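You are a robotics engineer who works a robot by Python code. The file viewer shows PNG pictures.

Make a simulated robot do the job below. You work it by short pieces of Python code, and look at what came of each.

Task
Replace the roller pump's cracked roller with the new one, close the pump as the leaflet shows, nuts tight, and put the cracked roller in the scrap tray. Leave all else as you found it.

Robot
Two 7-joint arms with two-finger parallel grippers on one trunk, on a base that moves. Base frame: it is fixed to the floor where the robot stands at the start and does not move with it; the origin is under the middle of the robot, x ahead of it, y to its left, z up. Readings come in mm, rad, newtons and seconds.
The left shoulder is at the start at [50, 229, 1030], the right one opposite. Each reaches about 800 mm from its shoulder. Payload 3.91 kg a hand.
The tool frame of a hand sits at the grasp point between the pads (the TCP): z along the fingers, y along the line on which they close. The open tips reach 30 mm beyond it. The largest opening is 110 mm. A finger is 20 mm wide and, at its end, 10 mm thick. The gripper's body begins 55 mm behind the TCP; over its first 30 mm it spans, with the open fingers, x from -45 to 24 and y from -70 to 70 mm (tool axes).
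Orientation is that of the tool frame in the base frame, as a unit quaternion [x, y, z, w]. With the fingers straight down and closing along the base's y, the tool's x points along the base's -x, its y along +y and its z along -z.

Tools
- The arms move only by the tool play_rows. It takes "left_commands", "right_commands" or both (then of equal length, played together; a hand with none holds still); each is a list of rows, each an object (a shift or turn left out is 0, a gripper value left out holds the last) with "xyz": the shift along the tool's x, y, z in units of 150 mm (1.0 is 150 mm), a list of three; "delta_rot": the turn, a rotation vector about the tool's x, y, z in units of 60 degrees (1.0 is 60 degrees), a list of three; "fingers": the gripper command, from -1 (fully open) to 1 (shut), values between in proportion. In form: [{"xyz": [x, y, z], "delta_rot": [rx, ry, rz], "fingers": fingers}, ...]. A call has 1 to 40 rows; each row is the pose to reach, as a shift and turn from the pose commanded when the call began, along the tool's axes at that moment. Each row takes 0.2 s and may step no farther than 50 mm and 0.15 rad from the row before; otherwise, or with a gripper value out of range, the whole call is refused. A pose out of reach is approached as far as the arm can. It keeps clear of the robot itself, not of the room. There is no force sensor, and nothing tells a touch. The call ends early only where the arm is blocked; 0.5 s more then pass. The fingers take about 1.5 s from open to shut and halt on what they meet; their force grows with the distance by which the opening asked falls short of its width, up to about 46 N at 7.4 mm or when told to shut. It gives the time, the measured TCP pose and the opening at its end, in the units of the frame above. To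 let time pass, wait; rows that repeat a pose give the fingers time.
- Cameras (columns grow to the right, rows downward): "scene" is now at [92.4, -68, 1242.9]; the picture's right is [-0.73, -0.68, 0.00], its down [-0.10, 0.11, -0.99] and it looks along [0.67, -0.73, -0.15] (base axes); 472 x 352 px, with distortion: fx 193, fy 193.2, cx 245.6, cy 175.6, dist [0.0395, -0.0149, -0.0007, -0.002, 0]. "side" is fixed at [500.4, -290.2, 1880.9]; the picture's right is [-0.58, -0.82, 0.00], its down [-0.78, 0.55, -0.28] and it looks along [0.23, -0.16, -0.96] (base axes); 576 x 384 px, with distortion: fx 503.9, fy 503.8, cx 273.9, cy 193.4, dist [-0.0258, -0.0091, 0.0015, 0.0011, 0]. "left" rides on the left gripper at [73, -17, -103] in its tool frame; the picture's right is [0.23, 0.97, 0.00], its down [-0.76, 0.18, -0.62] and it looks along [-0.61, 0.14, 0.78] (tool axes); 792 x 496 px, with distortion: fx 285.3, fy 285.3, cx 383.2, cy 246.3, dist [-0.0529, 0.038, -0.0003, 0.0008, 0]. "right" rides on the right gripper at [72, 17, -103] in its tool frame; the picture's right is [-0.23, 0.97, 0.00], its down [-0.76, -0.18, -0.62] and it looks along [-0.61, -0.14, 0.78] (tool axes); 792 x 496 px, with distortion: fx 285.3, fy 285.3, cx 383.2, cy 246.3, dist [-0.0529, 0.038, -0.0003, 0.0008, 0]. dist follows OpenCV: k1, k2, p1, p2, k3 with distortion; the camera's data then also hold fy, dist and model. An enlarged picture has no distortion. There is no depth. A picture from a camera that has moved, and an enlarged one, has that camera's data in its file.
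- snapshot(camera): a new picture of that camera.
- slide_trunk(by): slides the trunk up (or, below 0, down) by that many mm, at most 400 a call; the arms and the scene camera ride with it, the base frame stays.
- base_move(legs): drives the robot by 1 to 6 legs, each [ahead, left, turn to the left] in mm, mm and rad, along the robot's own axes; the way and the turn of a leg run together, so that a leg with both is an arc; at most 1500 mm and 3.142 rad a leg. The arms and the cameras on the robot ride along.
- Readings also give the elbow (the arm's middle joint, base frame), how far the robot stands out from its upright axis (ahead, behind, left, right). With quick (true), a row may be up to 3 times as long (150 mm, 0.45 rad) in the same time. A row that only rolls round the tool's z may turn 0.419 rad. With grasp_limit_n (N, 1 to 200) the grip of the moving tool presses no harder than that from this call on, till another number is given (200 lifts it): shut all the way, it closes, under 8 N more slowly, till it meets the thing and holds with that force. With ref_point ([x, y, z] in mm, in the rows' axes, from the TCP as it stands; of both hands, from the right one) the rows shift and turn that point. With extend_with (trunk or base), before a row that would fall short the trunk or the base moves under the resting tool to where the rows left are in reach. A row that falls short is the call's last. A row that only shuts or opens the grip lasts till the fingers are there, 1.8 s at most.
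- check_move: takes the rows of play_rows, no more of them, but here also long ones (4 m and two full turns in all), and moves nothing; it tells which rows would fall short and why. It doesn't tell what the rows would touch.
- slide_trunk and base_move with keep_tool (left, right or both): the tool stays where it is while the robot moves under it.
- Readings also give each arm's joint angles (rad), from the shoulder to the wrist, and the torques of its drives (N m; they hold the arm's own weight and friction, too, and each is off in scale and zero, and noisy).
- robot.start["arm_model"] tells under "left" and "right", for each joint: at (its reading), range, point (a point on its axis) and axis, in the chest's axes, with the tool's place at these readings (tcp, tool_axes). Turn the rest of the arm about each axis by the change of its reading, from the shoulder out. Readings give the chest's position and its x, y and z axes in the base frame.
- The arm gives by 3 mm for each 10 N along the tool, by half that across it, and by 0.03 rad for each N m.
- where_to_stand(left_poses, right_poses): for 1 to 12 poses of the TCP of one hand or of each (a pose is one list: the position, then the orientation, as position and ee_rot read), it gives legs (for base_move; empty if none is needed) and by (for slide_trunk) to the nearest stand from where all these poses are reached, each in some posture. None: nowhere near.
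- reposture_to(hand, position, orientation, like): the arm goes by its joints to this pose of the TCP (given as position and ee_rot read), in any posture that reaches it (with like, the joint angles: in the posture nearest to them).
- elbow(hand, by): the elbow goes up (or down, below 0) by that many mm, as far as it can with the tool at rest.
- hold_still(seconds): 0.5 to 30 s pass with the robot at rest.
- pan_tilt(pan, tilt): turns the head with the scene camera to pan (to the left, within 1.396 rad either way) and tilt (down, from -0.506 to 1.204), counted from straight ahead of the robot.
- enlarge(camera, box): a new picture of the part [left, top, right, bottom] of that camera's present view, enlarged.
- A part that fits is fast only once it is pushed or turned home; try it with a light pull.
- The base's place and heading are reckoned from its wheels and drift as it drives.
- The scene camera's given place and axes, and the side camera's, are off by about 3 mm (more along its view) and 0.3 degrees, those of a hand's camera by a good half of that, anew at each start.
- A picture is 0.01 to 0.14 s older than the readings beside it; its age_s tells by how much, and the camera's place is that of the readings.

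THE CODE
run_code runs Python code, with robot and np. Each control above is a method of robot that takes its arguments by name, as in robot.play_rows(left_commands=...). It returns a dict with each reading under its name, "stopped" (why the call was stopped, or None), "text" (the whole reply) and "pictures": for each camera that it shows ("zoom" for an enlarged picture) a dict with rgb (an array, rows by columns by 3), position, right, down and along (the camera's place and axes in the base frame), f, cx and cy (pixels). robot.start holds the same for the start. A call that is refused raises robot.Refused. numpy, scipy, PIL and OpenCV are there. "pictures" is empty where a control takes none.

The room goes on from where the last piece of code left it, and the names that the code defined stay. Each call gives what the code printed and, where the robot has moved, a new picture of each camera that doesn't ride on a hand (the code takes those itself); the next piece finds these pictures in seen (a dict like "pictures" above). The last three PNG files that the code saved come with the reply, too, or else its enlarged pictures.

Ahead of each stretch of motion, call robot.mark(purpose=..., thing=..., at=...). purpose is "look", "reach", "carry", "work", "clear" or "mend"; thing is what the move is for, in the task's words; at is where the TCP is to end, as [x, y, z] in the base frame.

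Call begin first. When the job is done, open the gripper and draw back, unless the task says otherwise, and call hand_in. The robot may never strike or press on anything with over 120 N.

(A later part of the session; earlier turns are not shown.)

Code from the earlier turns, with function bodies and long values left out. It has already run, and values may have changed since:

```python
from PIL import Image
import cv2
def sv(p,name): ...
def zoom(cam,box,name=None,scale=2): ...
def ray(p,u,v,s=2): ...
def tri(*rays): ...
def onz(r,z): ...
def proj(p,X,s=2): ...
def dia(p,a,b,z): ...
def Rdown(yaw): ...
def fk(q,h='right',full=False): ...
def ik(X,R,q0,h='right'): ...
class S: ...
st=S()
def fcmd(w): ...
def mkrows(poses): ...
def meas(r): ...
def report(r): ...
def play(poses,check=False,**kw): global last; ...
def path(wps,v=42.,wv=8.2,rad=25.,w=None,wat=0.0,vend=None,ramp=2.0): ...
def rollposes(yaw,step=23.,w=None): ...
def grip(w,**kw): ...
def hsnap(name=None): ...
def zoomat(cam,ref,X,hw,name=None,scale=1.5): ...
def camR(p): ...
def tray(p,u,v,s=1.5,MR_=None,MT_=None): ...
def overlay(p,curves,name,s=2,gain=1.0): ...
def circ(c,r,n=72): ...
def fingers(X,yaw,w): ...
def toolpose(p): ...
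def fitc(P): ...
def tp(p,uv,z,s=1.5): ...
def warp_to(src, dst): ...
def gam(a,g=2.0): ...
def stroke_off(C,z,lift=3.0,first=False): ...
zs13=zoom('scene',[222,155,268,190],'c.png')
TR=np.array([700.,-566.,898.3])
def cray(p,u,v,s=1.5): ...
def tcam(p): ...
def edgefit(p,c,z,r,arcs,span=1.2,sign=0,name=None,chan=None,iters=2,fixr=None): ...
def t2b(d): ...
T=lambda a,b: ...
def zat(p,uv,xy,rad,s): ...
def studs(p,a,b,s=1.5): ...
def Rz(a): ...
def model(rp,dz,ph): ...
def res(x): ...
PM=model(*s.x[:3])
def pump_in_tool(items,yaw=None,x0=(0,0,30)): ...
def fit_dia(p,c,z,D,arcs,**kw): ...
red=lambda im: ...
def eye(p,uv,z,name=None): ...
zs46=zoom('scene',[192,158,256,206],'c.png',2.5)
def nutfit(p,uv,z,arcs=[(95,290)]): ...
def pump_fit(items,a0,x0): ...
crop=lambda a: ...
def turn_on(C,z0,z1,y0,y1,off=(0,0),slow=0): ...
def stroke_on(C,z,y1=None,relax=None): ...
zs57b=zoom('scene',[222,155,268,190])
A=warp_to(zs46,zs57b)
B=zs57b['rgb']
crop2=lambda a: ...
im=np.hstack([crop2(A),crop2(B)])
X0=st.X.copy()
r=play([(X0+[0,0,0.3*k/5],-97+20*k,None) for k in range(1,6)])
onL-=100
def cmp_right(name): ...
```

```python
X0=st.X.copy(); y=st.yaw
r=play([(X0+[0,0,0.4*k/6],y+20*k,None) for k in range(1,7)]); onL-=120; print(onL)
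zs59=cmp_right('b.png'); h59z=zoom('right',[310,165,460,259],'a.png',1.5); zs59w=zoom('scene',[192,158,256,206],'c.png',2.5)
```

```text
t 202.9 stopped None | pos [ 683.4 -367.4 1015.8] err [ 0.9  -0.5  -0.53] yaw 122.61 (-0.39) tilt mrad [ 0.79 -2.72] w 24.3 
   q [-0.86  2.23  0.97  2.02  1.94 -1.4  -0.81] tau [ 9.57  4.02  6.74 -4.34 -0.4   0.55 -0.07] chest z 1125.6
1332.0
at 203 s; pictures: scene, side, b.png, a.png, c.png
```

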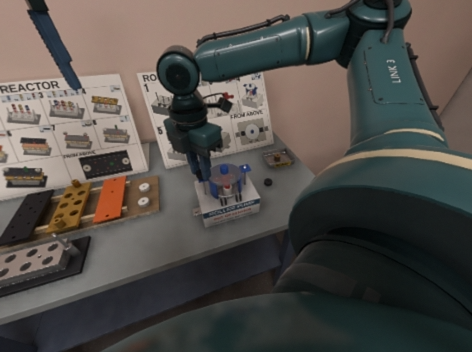

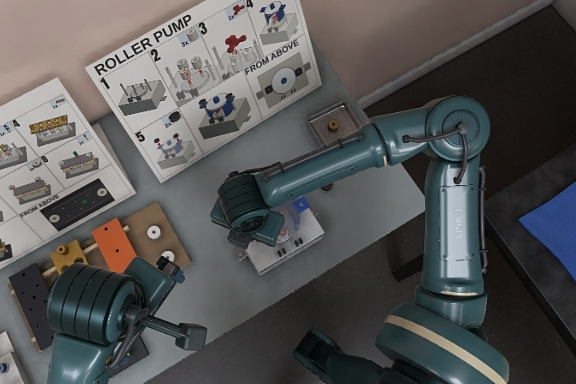

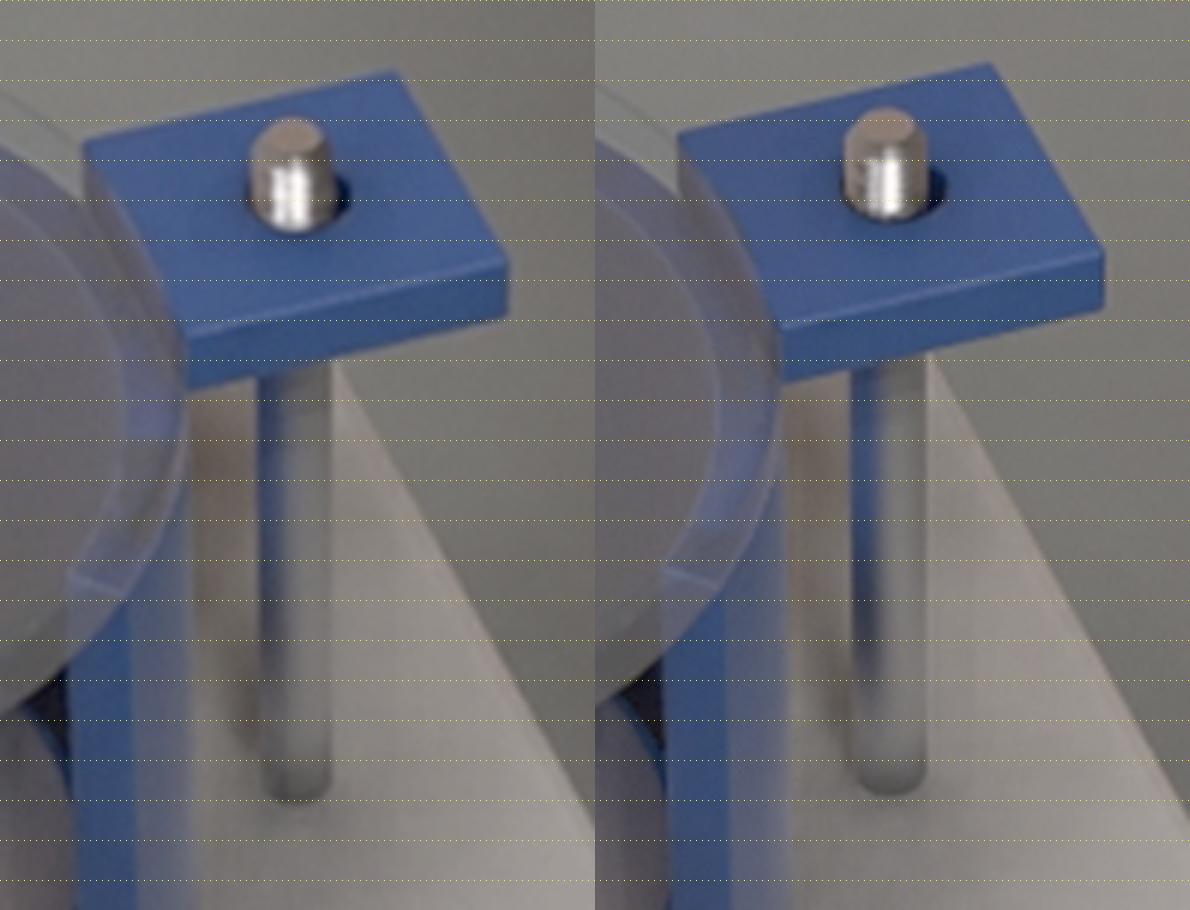

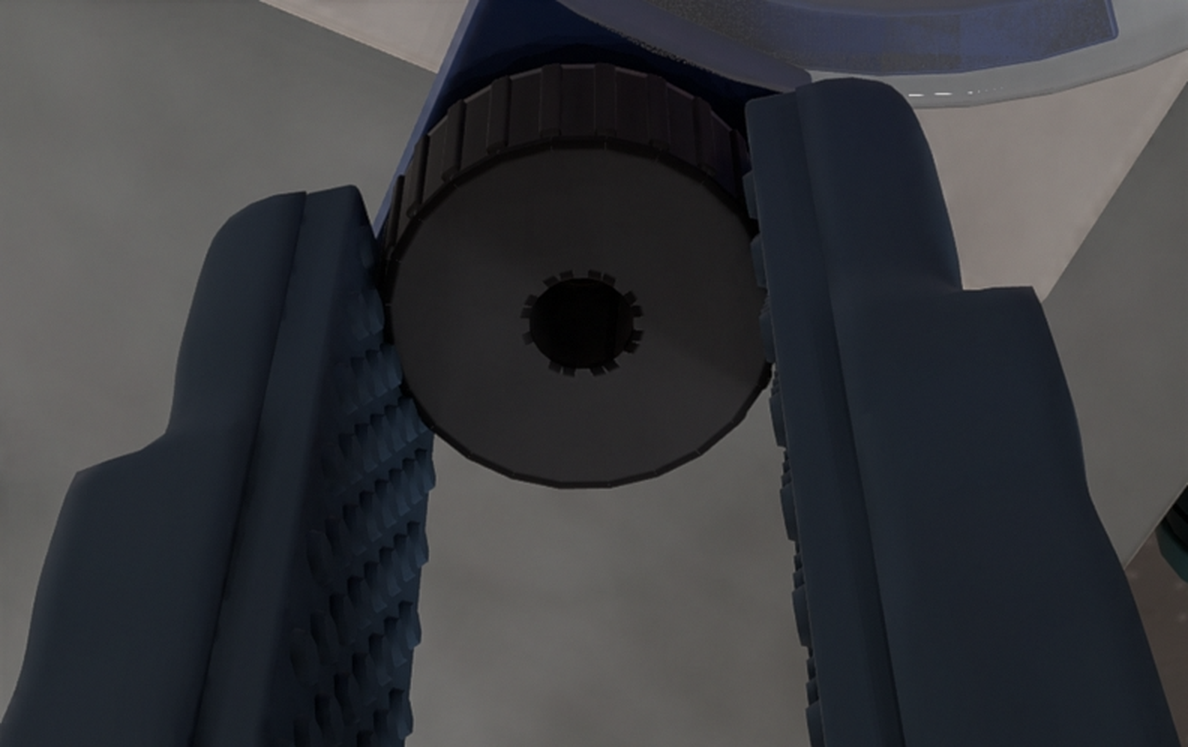

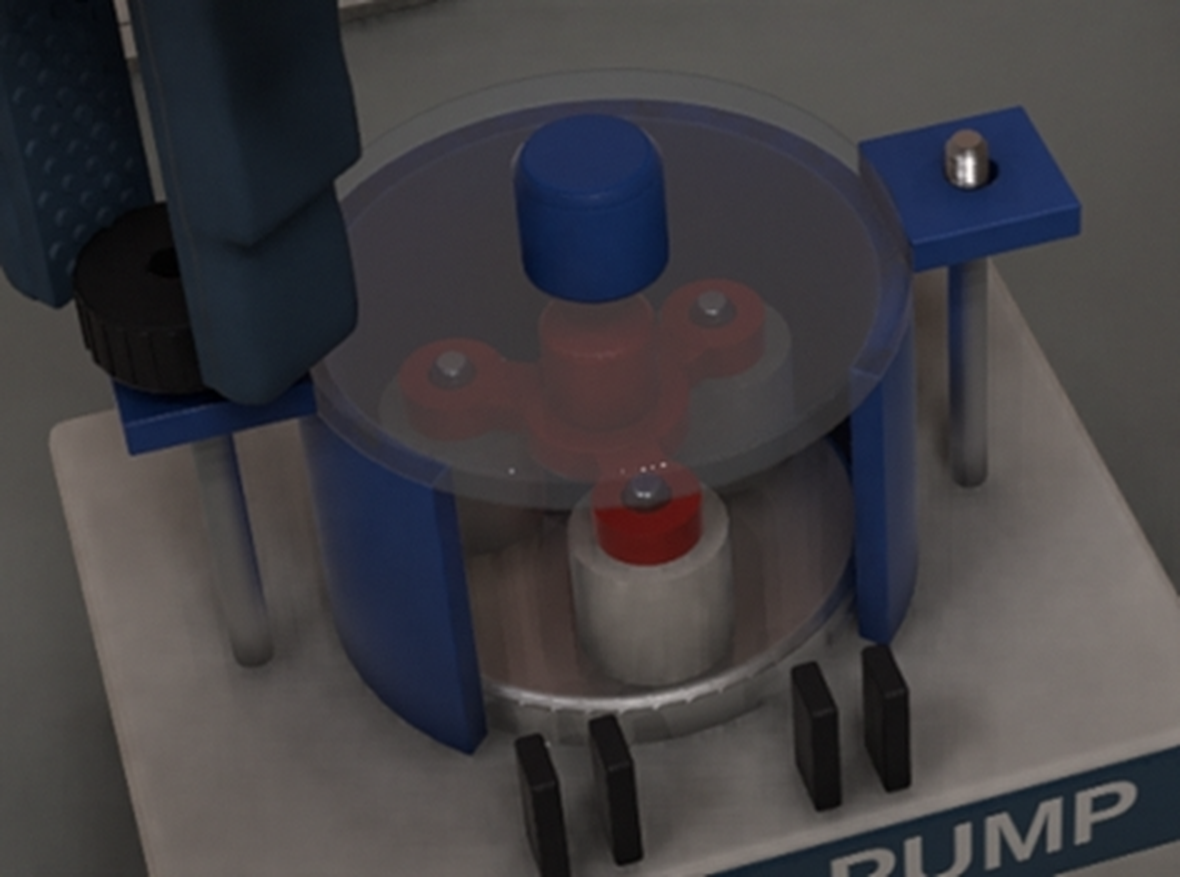

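```python
robot.mark(purpose='clear',thing='left nut',at=[682.5,-366.9,1046])
r=grip(35)
robot.mark(purpose='reach',thing='right nut',at=TR.tolist())
ps=path([(st.X[0],st.X[1],1048,121,18),(700,-566,1046,106),(700,-566,935,100),(700,-566,913,100,14)],rad=26,w=37,wat=0.3)
print(len(ps)); r=play(ps)
h60z=zoom('right',[310,150,460,244],'a.png',1.5)
zs60=zoom('scene',[192,158,256,206],'c.png',2.5)
```

```text
t 203.4 stopped None | pos [ 684.6 -366.4 1017.7] err [2.1  0.5  1.37] yaw 122.61 (-0.39) tilt mrad [ 1.75 -0.96] w 35.2 
   q [-0.86  2.23  0.98  2.01  1.95 -1.4  -0.82] tau [ 8.24  4.13  5.39 -3.13  0.16 -0.1  -0.06] chest z 1125.6
13
t 206.5 stopped None | pos [ 702.1 -565.1  914.4] err [2.1 0.9 1.4] yaw 100.14 (0.14) tilt mrad [-1.53  1.28] w 37.1 
   q [-0.67  1.55  0.61  2.03  1.53 -1.52 -0.92] tau [ 4.68  7.85  6.   -0.16  0.03 -0.1   0.01] chest z 1125.6
at 206 s; pictures: scene, side, a.png, c.png
```

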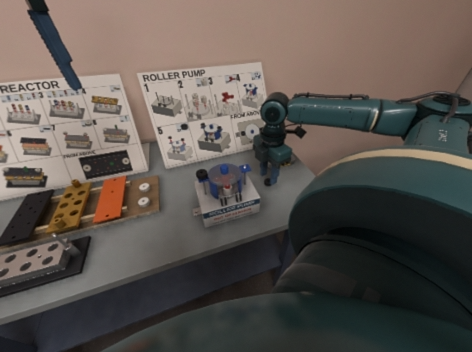

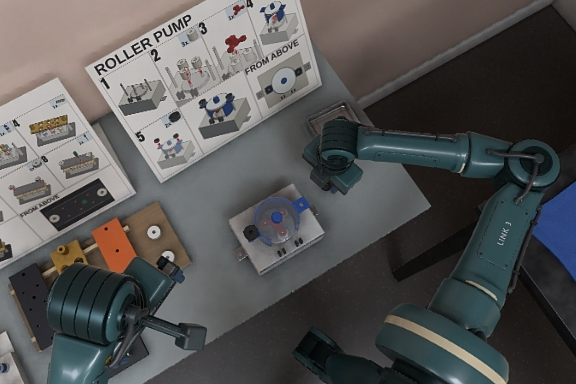

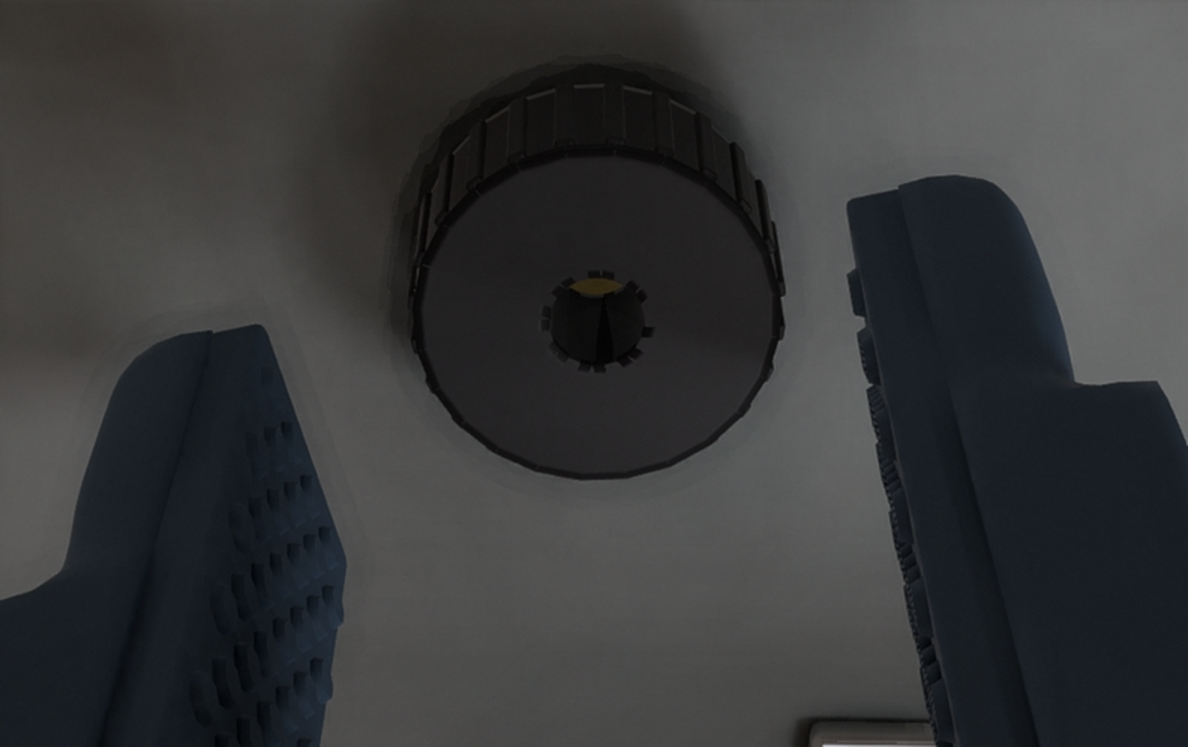

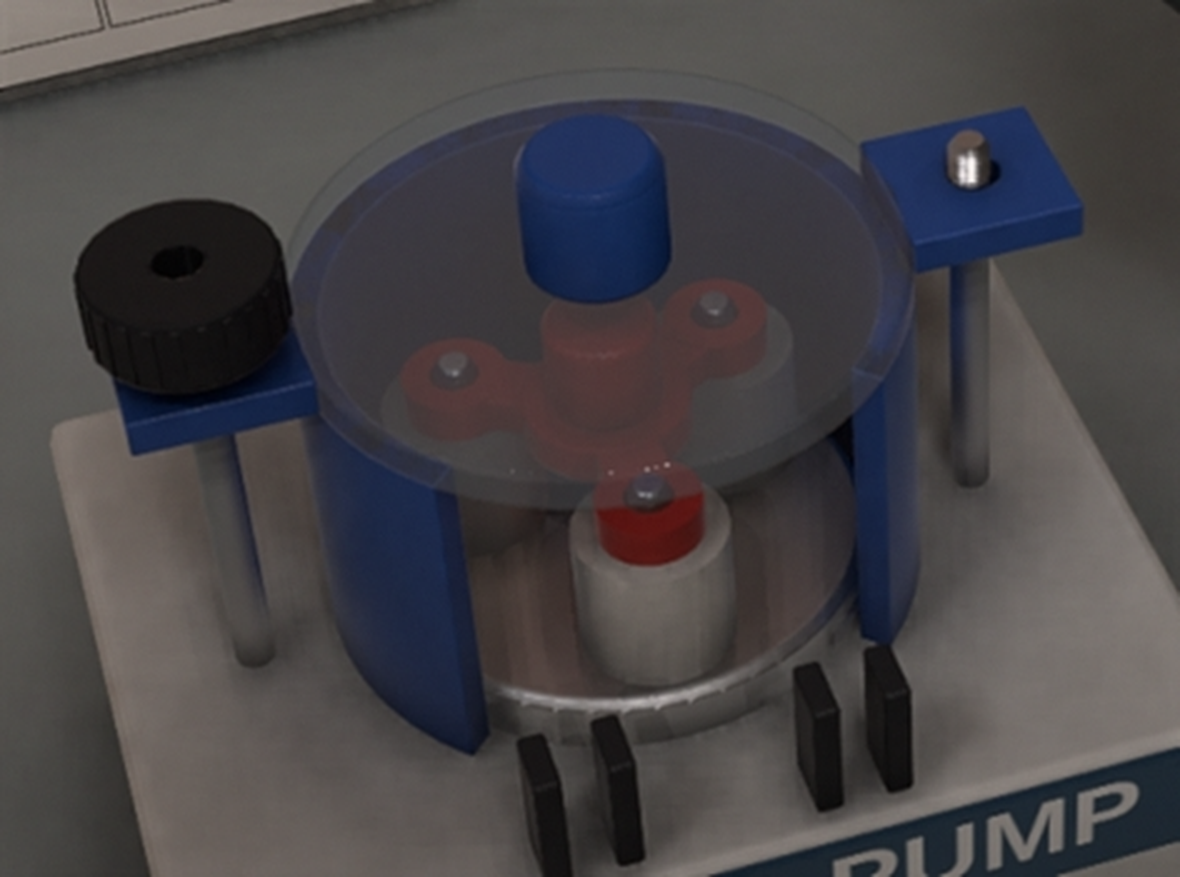

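```python
X,d,e=nutfit(h60z,(597,321),37.5); print(X,d,e)
assert np.linalg.norm(X[:2])<3 and 35<X[2]<40
G=st.X+t2b(X-[-0.2,0,21.3]); print(G)
r=play(path([(*G,100)],v=7,ramp=1)+[(G,100,0)])
h61z=zoom('right',[310,165,460,259],'a.png',1.5)
```

```text
[ 1.09  1.24 37.58] 25.85552580478517 0.0451827067059547
[ 699.01 -567.48  896.72]
t 208.4 stopped None | pos [ 699.9 -566.9  896.6] err [ 0.89  0.58 -0.12] yaw 99.82 (-0.18) tilt mrad [-2.82 -0.24] w 23.8 
   q [-0.69  1.54  0.57  2.03  1.5  -1.48 -0.91] tau [ 4.49  8.69  5.84 -0.48  0.08  0.   -0.03] chest z 1125.6
at 208 s; pictures: scene, side, a.png
```

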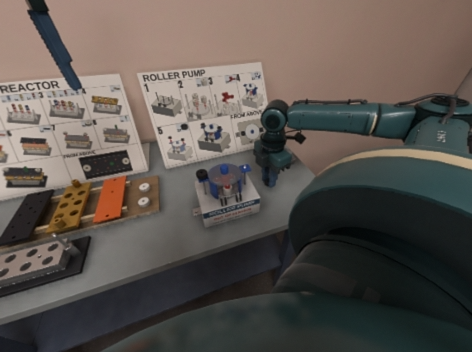

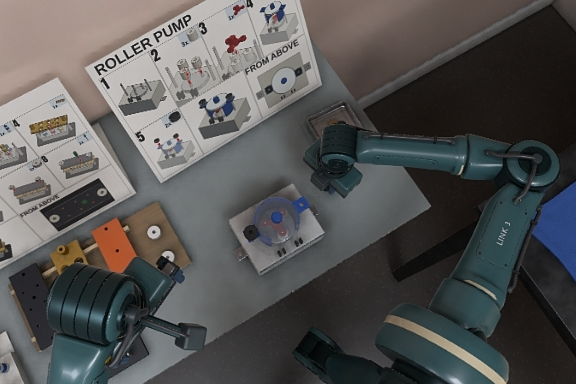

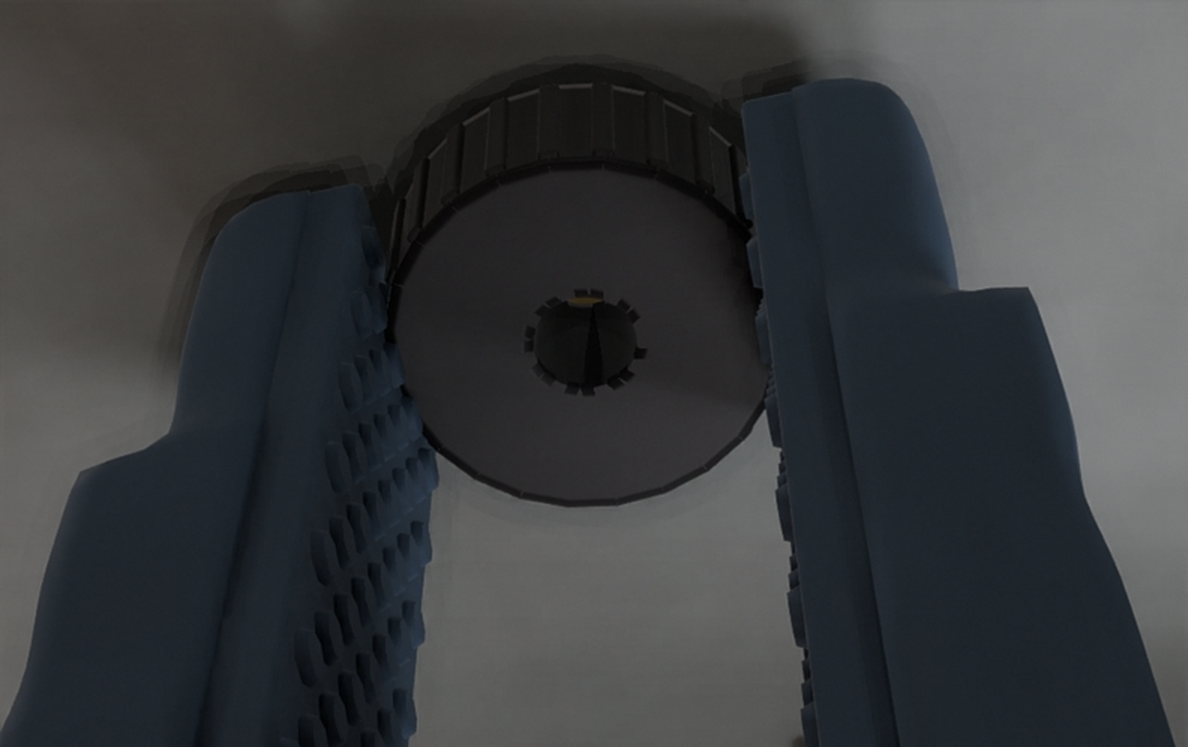

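```python
print(nutfit(h61z,(586,342),21,arcs=[(125,235)]))
robot.mark(purpose='carry',thing='right nut',at=[675.2,-474.9,1019])
ps=path([(G[0],G[1],925,106,22),(697,-560,1046,175),(675.2,-474.9,1046,219),(675.2,-474.9,1028,225,10)],rad=22)
print(len(ps)); r=play(ps)
h62z=zoom('right',[230,110,450,248],'a.png',1.5); h62=hsnap('b.png')
zs62=zoom('scene',[222,155,268,190],'c.png',2.5)
```

```text
(array([-0.45,  0.1 , 21.48]), np.float64(25.771060358412285), 0.025258211055019686)
19
t 212.7 stopped None | pos [ 675.7 -474.6 1028.4] err [0.5 0.3 0.4] yaw 224.77 (-0.23) tilt mrad [-0.76  1.85] w 23.8 
   q [-0.68  1.84  0.89  2.12  1.85 -1.62 -2.79] tau [ 6.75  6.44  5.41 -2.29  0.11 -0.03  0.07] chest z 1126.6
at 213 s; pictures: scene, side, a.png, b.png, c.png
```

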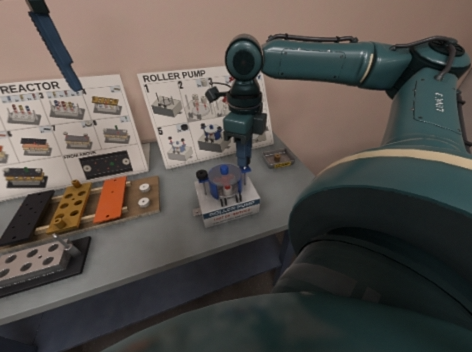

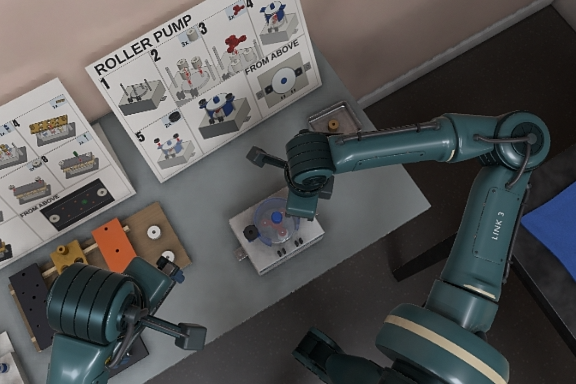

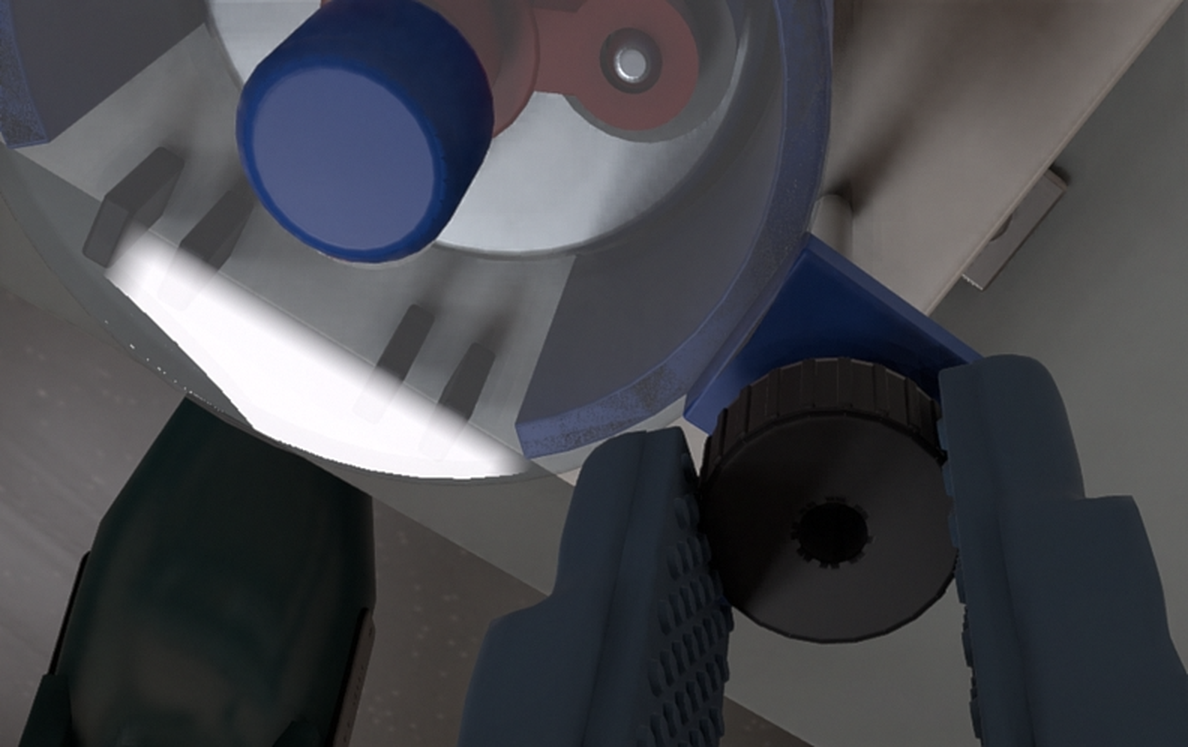

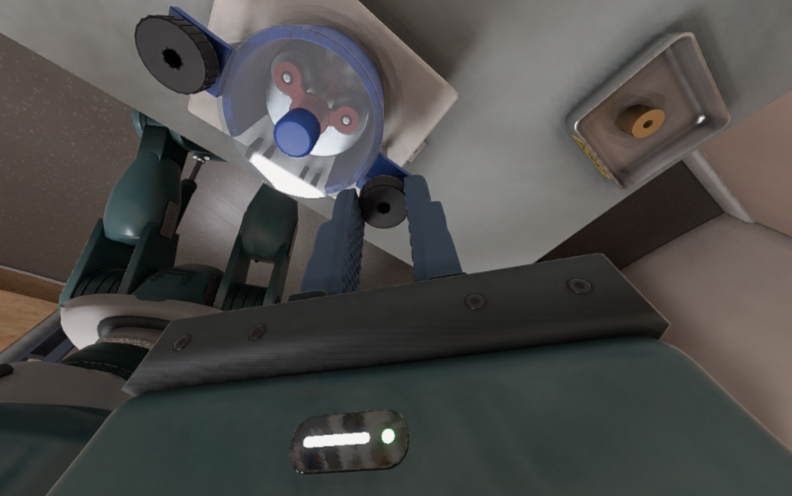

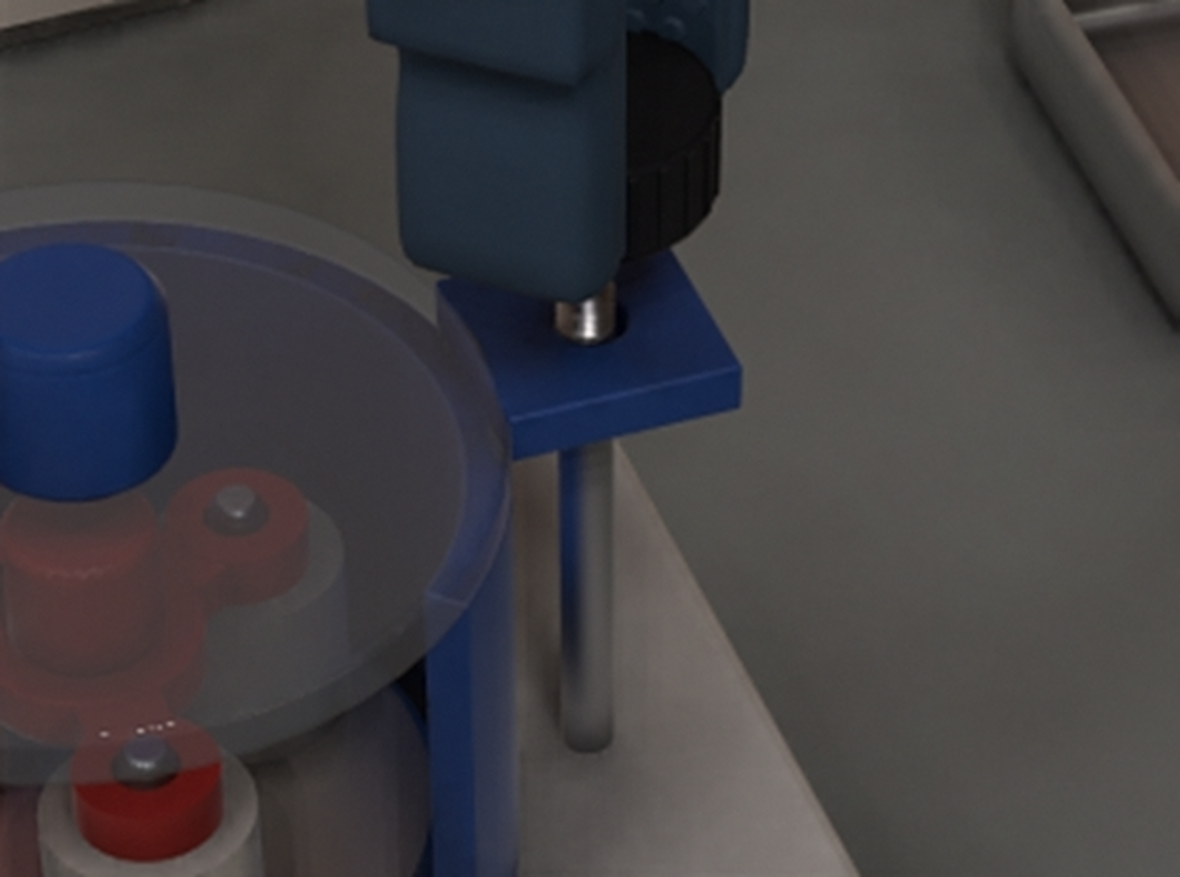

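```python
h62b=zoom('right',[130,10,370,160],'a.png',1.5)
print([ (k,proj(tcam(h62b),Rz(229.4)@PM[k]+(np.array([0,0,43])-Rz(229.4)@PM['sR']),1.5)) for k in ('pL','pR')])
```

```text
[('pL', array([779.89, 336.7 ])), ('pR', array([1073.87,  550.26]))]
at 213 s; pictures: a.png
```

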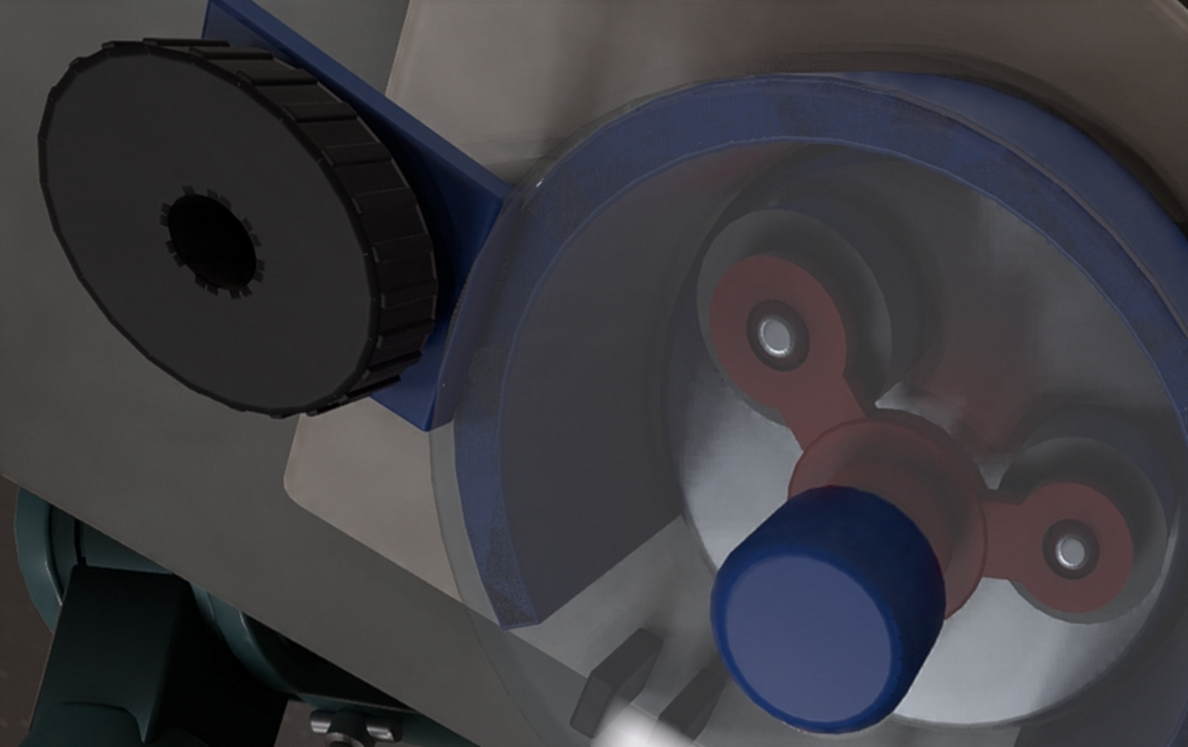

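```python
for nz in (-8.8,-9.4):
    PM['nL']=PM['sL']+[0,0,nz]
    t,a,Pp,e=pump_fit([(h62b,'pL',(775,336)),(h62b,'pR',(1071,552)),(h62z,'pR',(631,64)),(h62b,'nL',(212,242)),(h62z,'eRib',(808,251))],229.4,(40,-35,43)); print(t,a,Pp['sR'],e)
t,a,Pp,e=pump_fit([(h62b,'pL',(775,336)),(h62z,'pR',(631,64)),(h62z,'eRib',(808,251)),(h62z,'eRif',(686,417))],229.4,(40,-35,43)); print(t,a,Pp['sR'],e)
print(nutfit(h62z,(833,533),21.5,arcs=[(125,235)]))
overlay(tcam(h62z),[(circ(Pp[k],1.8),'lime') for k in Pp]+[(circ(Pp['sR']+[0,0,63],3),'yellow')],'a.png',1.5,1.6)
```

```text
[ 40.86 -35.1   42.05] 229.2164980650417 [ 0.2  -0.02 42.05] [ 0.4  1.8  0.6 -0.6  0.5 -1.2 -0.4 -0.4 -0.9  0.5]
[ 40.79 -35.17  42.55] 229.32432049889053 [ 0.06 -0.17 42.55] [ 1.7  1.8  0.7 -0.7  0.6 -1.2 -0.9 -0.2 -1.5  0.2]
[ 40.98 -34.83  41.12] 228.97468885992672 [ 0.47  0.42 41.12] [-0.8  1.6  1.6 -1.5  1.9  0.5 -2.9 -0.6]
(array([-0.58,  0.01, 21.67]), np.float64(25.835689593453168), 0.02251788051018977)
at 213 s; pictures: a.png
```

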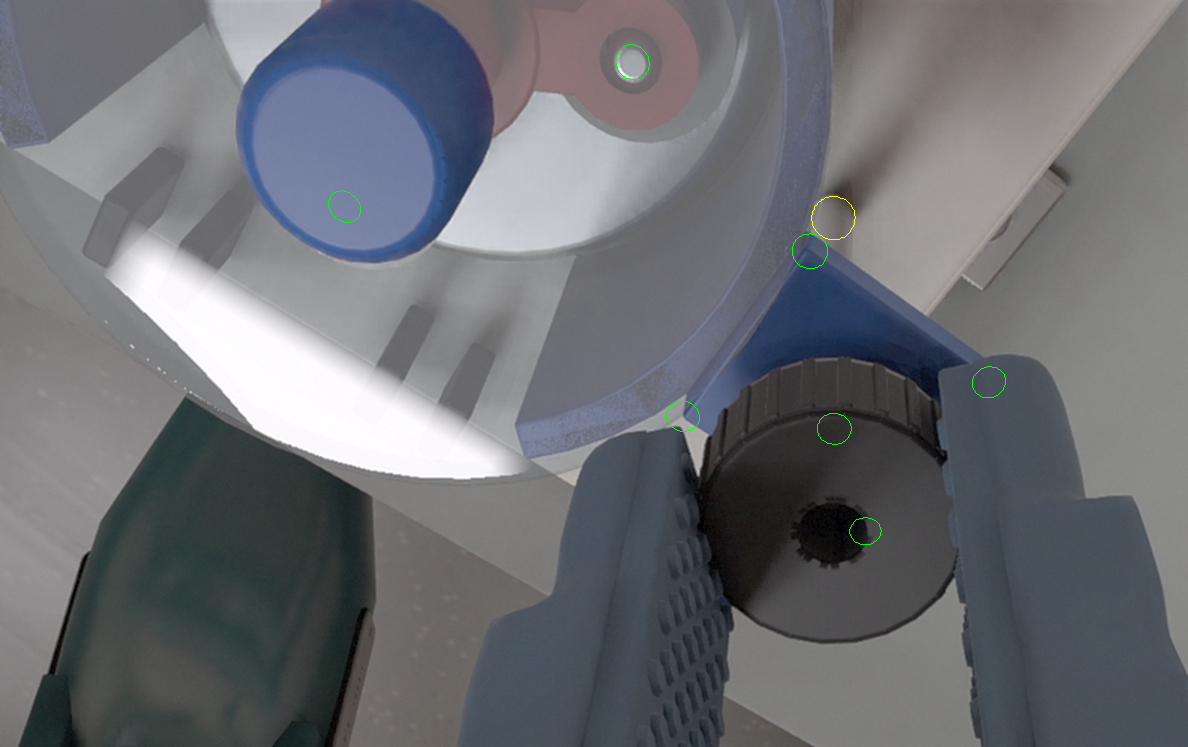

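```python
X1=st.X+t2b([0.55,0,0]); print(X1)
r=play([(np.r_[X1[:2],z],225,None) for z in (1026.5,1024.5,1022.3,1020.2,1018.4)])
h63z=zoom('right',[310,165,460,259],'b.png',1.5)
zs63=zoom('scene',[222,155,268,190])
crop3=lambda a: cv2.resize(gam(a[30:200,190:310]),None,fx=4,fy=4,interpolation=cv2.INTER_CUBIC)
im=np.hstack([crop3(warp_to(zs13,zs63)),crop3(zs63['rgb'])])
for y in range(0,im.shape[0],40): im[y,::6]=(255,255,0)
Image.fromarray(im).save('a.png')
```

```text
[ 675.59 -474.51 1028.  ]
t 214.1 stopped None | pos [ 675.7 -476.2 1019.4] err [ 0.11 -1.69  1.  ] yaw 224.67 (-0.33) tilt mrad [-2.61  1.09] w 23.8 
   q [-0.69  1.84  0.88  2.13  1.84 -1.6  -2.79] tau [ 5.76  7.18  5.51 -3.24 -0.15  0.57 -0.05] chest z 1126.6
at 214 s; pictures: scene, side, b.png, a.png
```

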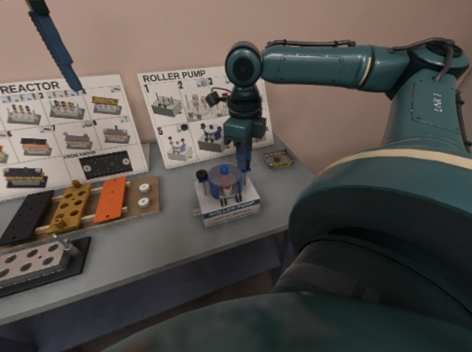

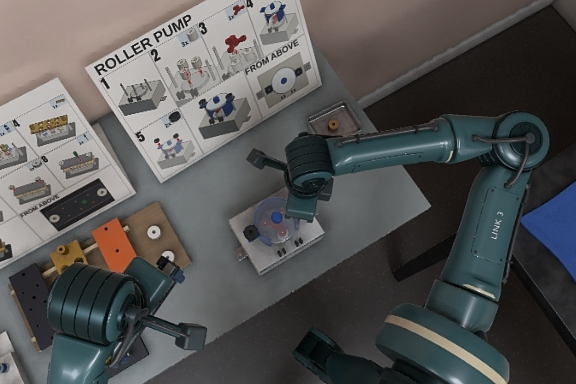

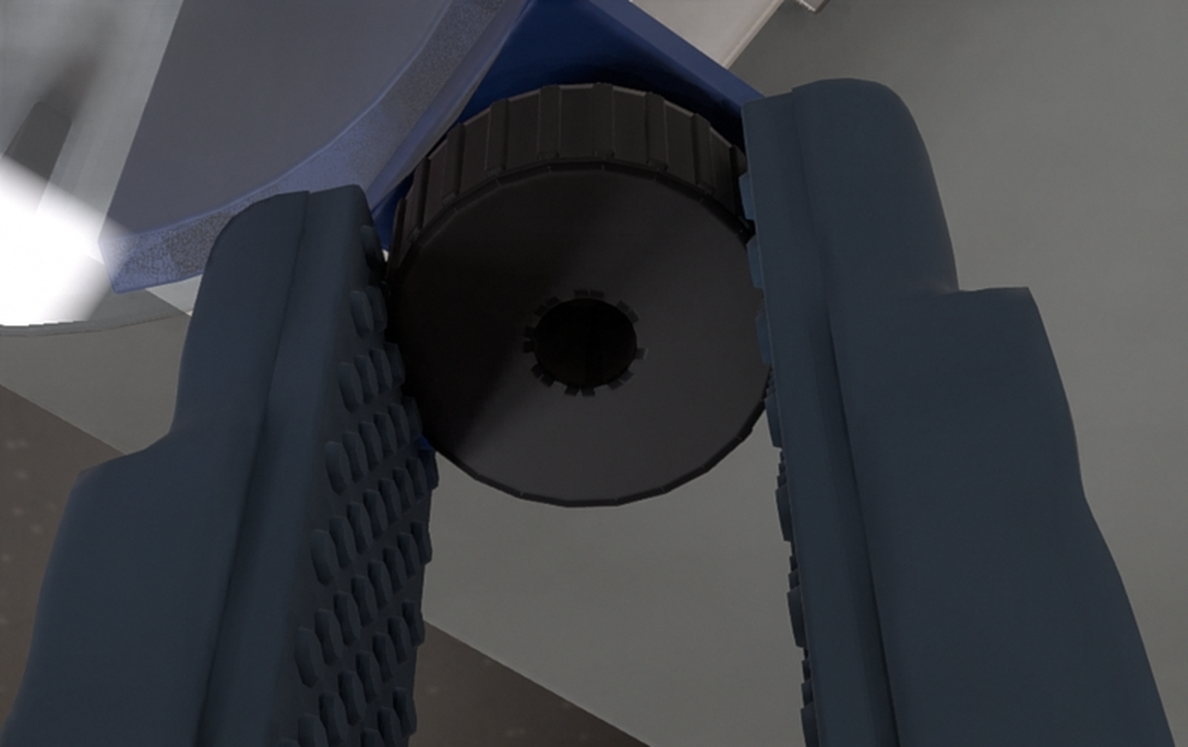

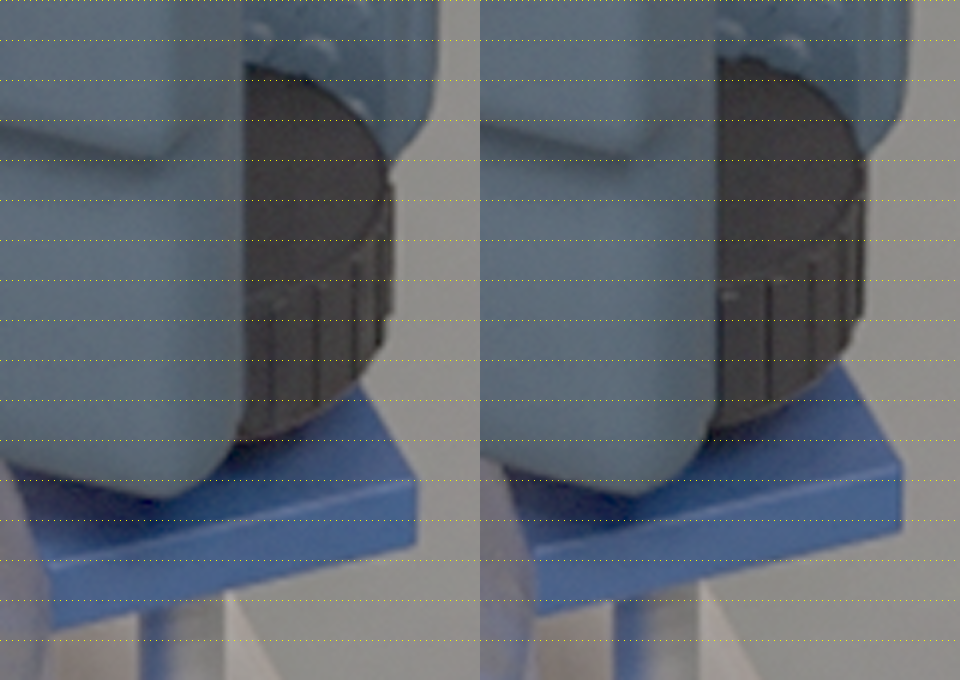

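```python
SR=np.array([675.2,-474.9]); Y0,Y1=-109.,225.
robot.mark(purpose='work',thing='right nut',at=[675.2,-474.9,1015.6])
ps=[(np.r_[SR-Rdown(217).apply([-0.45,0,0])[:2],1017.9],217.,None)]+turn_on(SR,1017.8,1016.9,217,Y0,off=(-0.45,0))
r=play(ps); onR=334
if not r['stopped']: r=play([(np.r_[st.X[:2],1021.3],st.yaw,None)])
h64z=zoom('right',[310,165,460,259],'a.png',1.5)
```

```text
t 217.6 stopped None | pos [ 674.3 -474.7 1017.7] err [-1.05 -0.23  0.8 ] yaw -109.38 (-0.38) tilt mrad [-5.58  0.95] w 23.8 
   q [-0.46  1.92  0.58  2.13  1.9  -1.49  3.01] tau [ 5.69  7.99  4.78 -3.12 -0.13  0.67  0.04] chest z 1126.4
t 218.0 stopped None | pos [ 674.3 -474.7 1017.7] err [-1.05 -0.23 -3.6 ] yaw -109.38 (-0.38) tilt mrad [-5.1   3.74] w 23.8 
   q [-0.45  1.92  0.58  2.13  1.9  -1.49  3.01] tau [ 7.9   7.9   7.14 -4.25 -0.29 -0.03  0.  ] chest z 1126.1
at 218 s; pictures: scene, side, a.png
```

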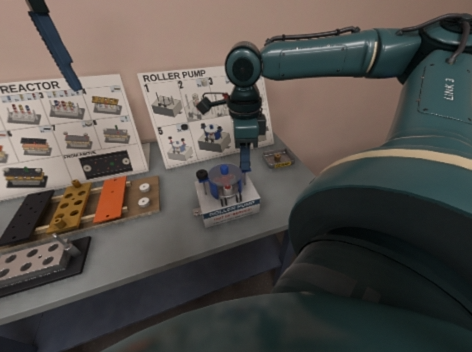

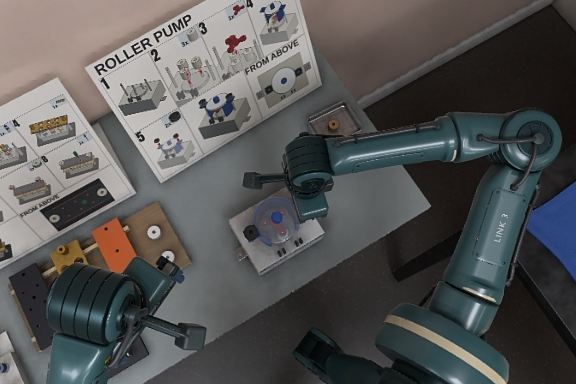

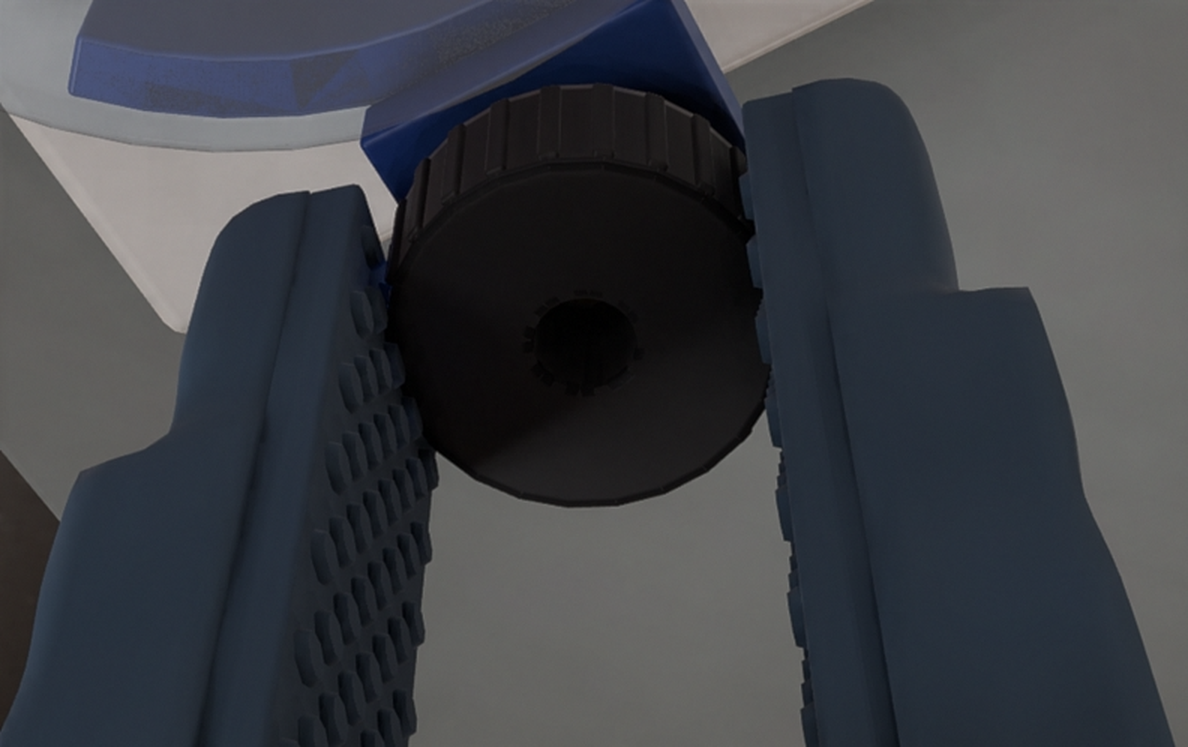

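```python
Y0,Y1=-104.,230.
for k,z in enumerate((1018.2,1017.3,1016.4)):
    r=play(stroke_on(SR,z,relax=1018.0 if k==0 else None)); onR+=334
    if r['stopped']: break
print(onR)
h65z=zoom('right',[310,165,460,259],'a.png',1.5); zs65=zoom('scene',[192,158,256,206],'c.png',2.5)
```

```text
t 225.6 stopped None | pos [ 674.9 -474.6 1016.5] err [-0.3   0.3  -0.77] yaw -104.06 (-0.06) tilt mrad [-4.04  1.92] w 24.7 
   q [-0.45  1.92  0.58  2.13  1.89 -1.49  2.92] tau [ 7.2   8.27  5.75 -3.71 -0.35  0.    0.04] chest z 1127.8
t 233.1 stopped None | pos [ 675.1 -473.2 1015. ] err [-0.1   1.7  -1.37] yaw -104.06 (-0.06) tilt mrad [-2.46  3.15] w 24.6 
   q [-0.47  1.91  0.6   2.13  1.89 -1.49  2.92] tau [ 6.55  8.11  5.07 -3.24 -0.54 -0.61  0.09] chest z 1127.9
t 240.4 stopped None | pos [ 675.1 -475.5 1014.7] err [-0.1  -0.6  -0.77] yaw -104.29 (-0.29) tilt mrad [-2.8   0.35] w 24.0 
   q [-0.46  1.92  0.58  2.13  1.89 -1.49  2.92] tau [ 6.68  7.75  5.17 -3.4  -0.46  0.12  0.04] chest z 1127.1
1336
at 240 s; pictures: scene, side, a.png, c.png
```

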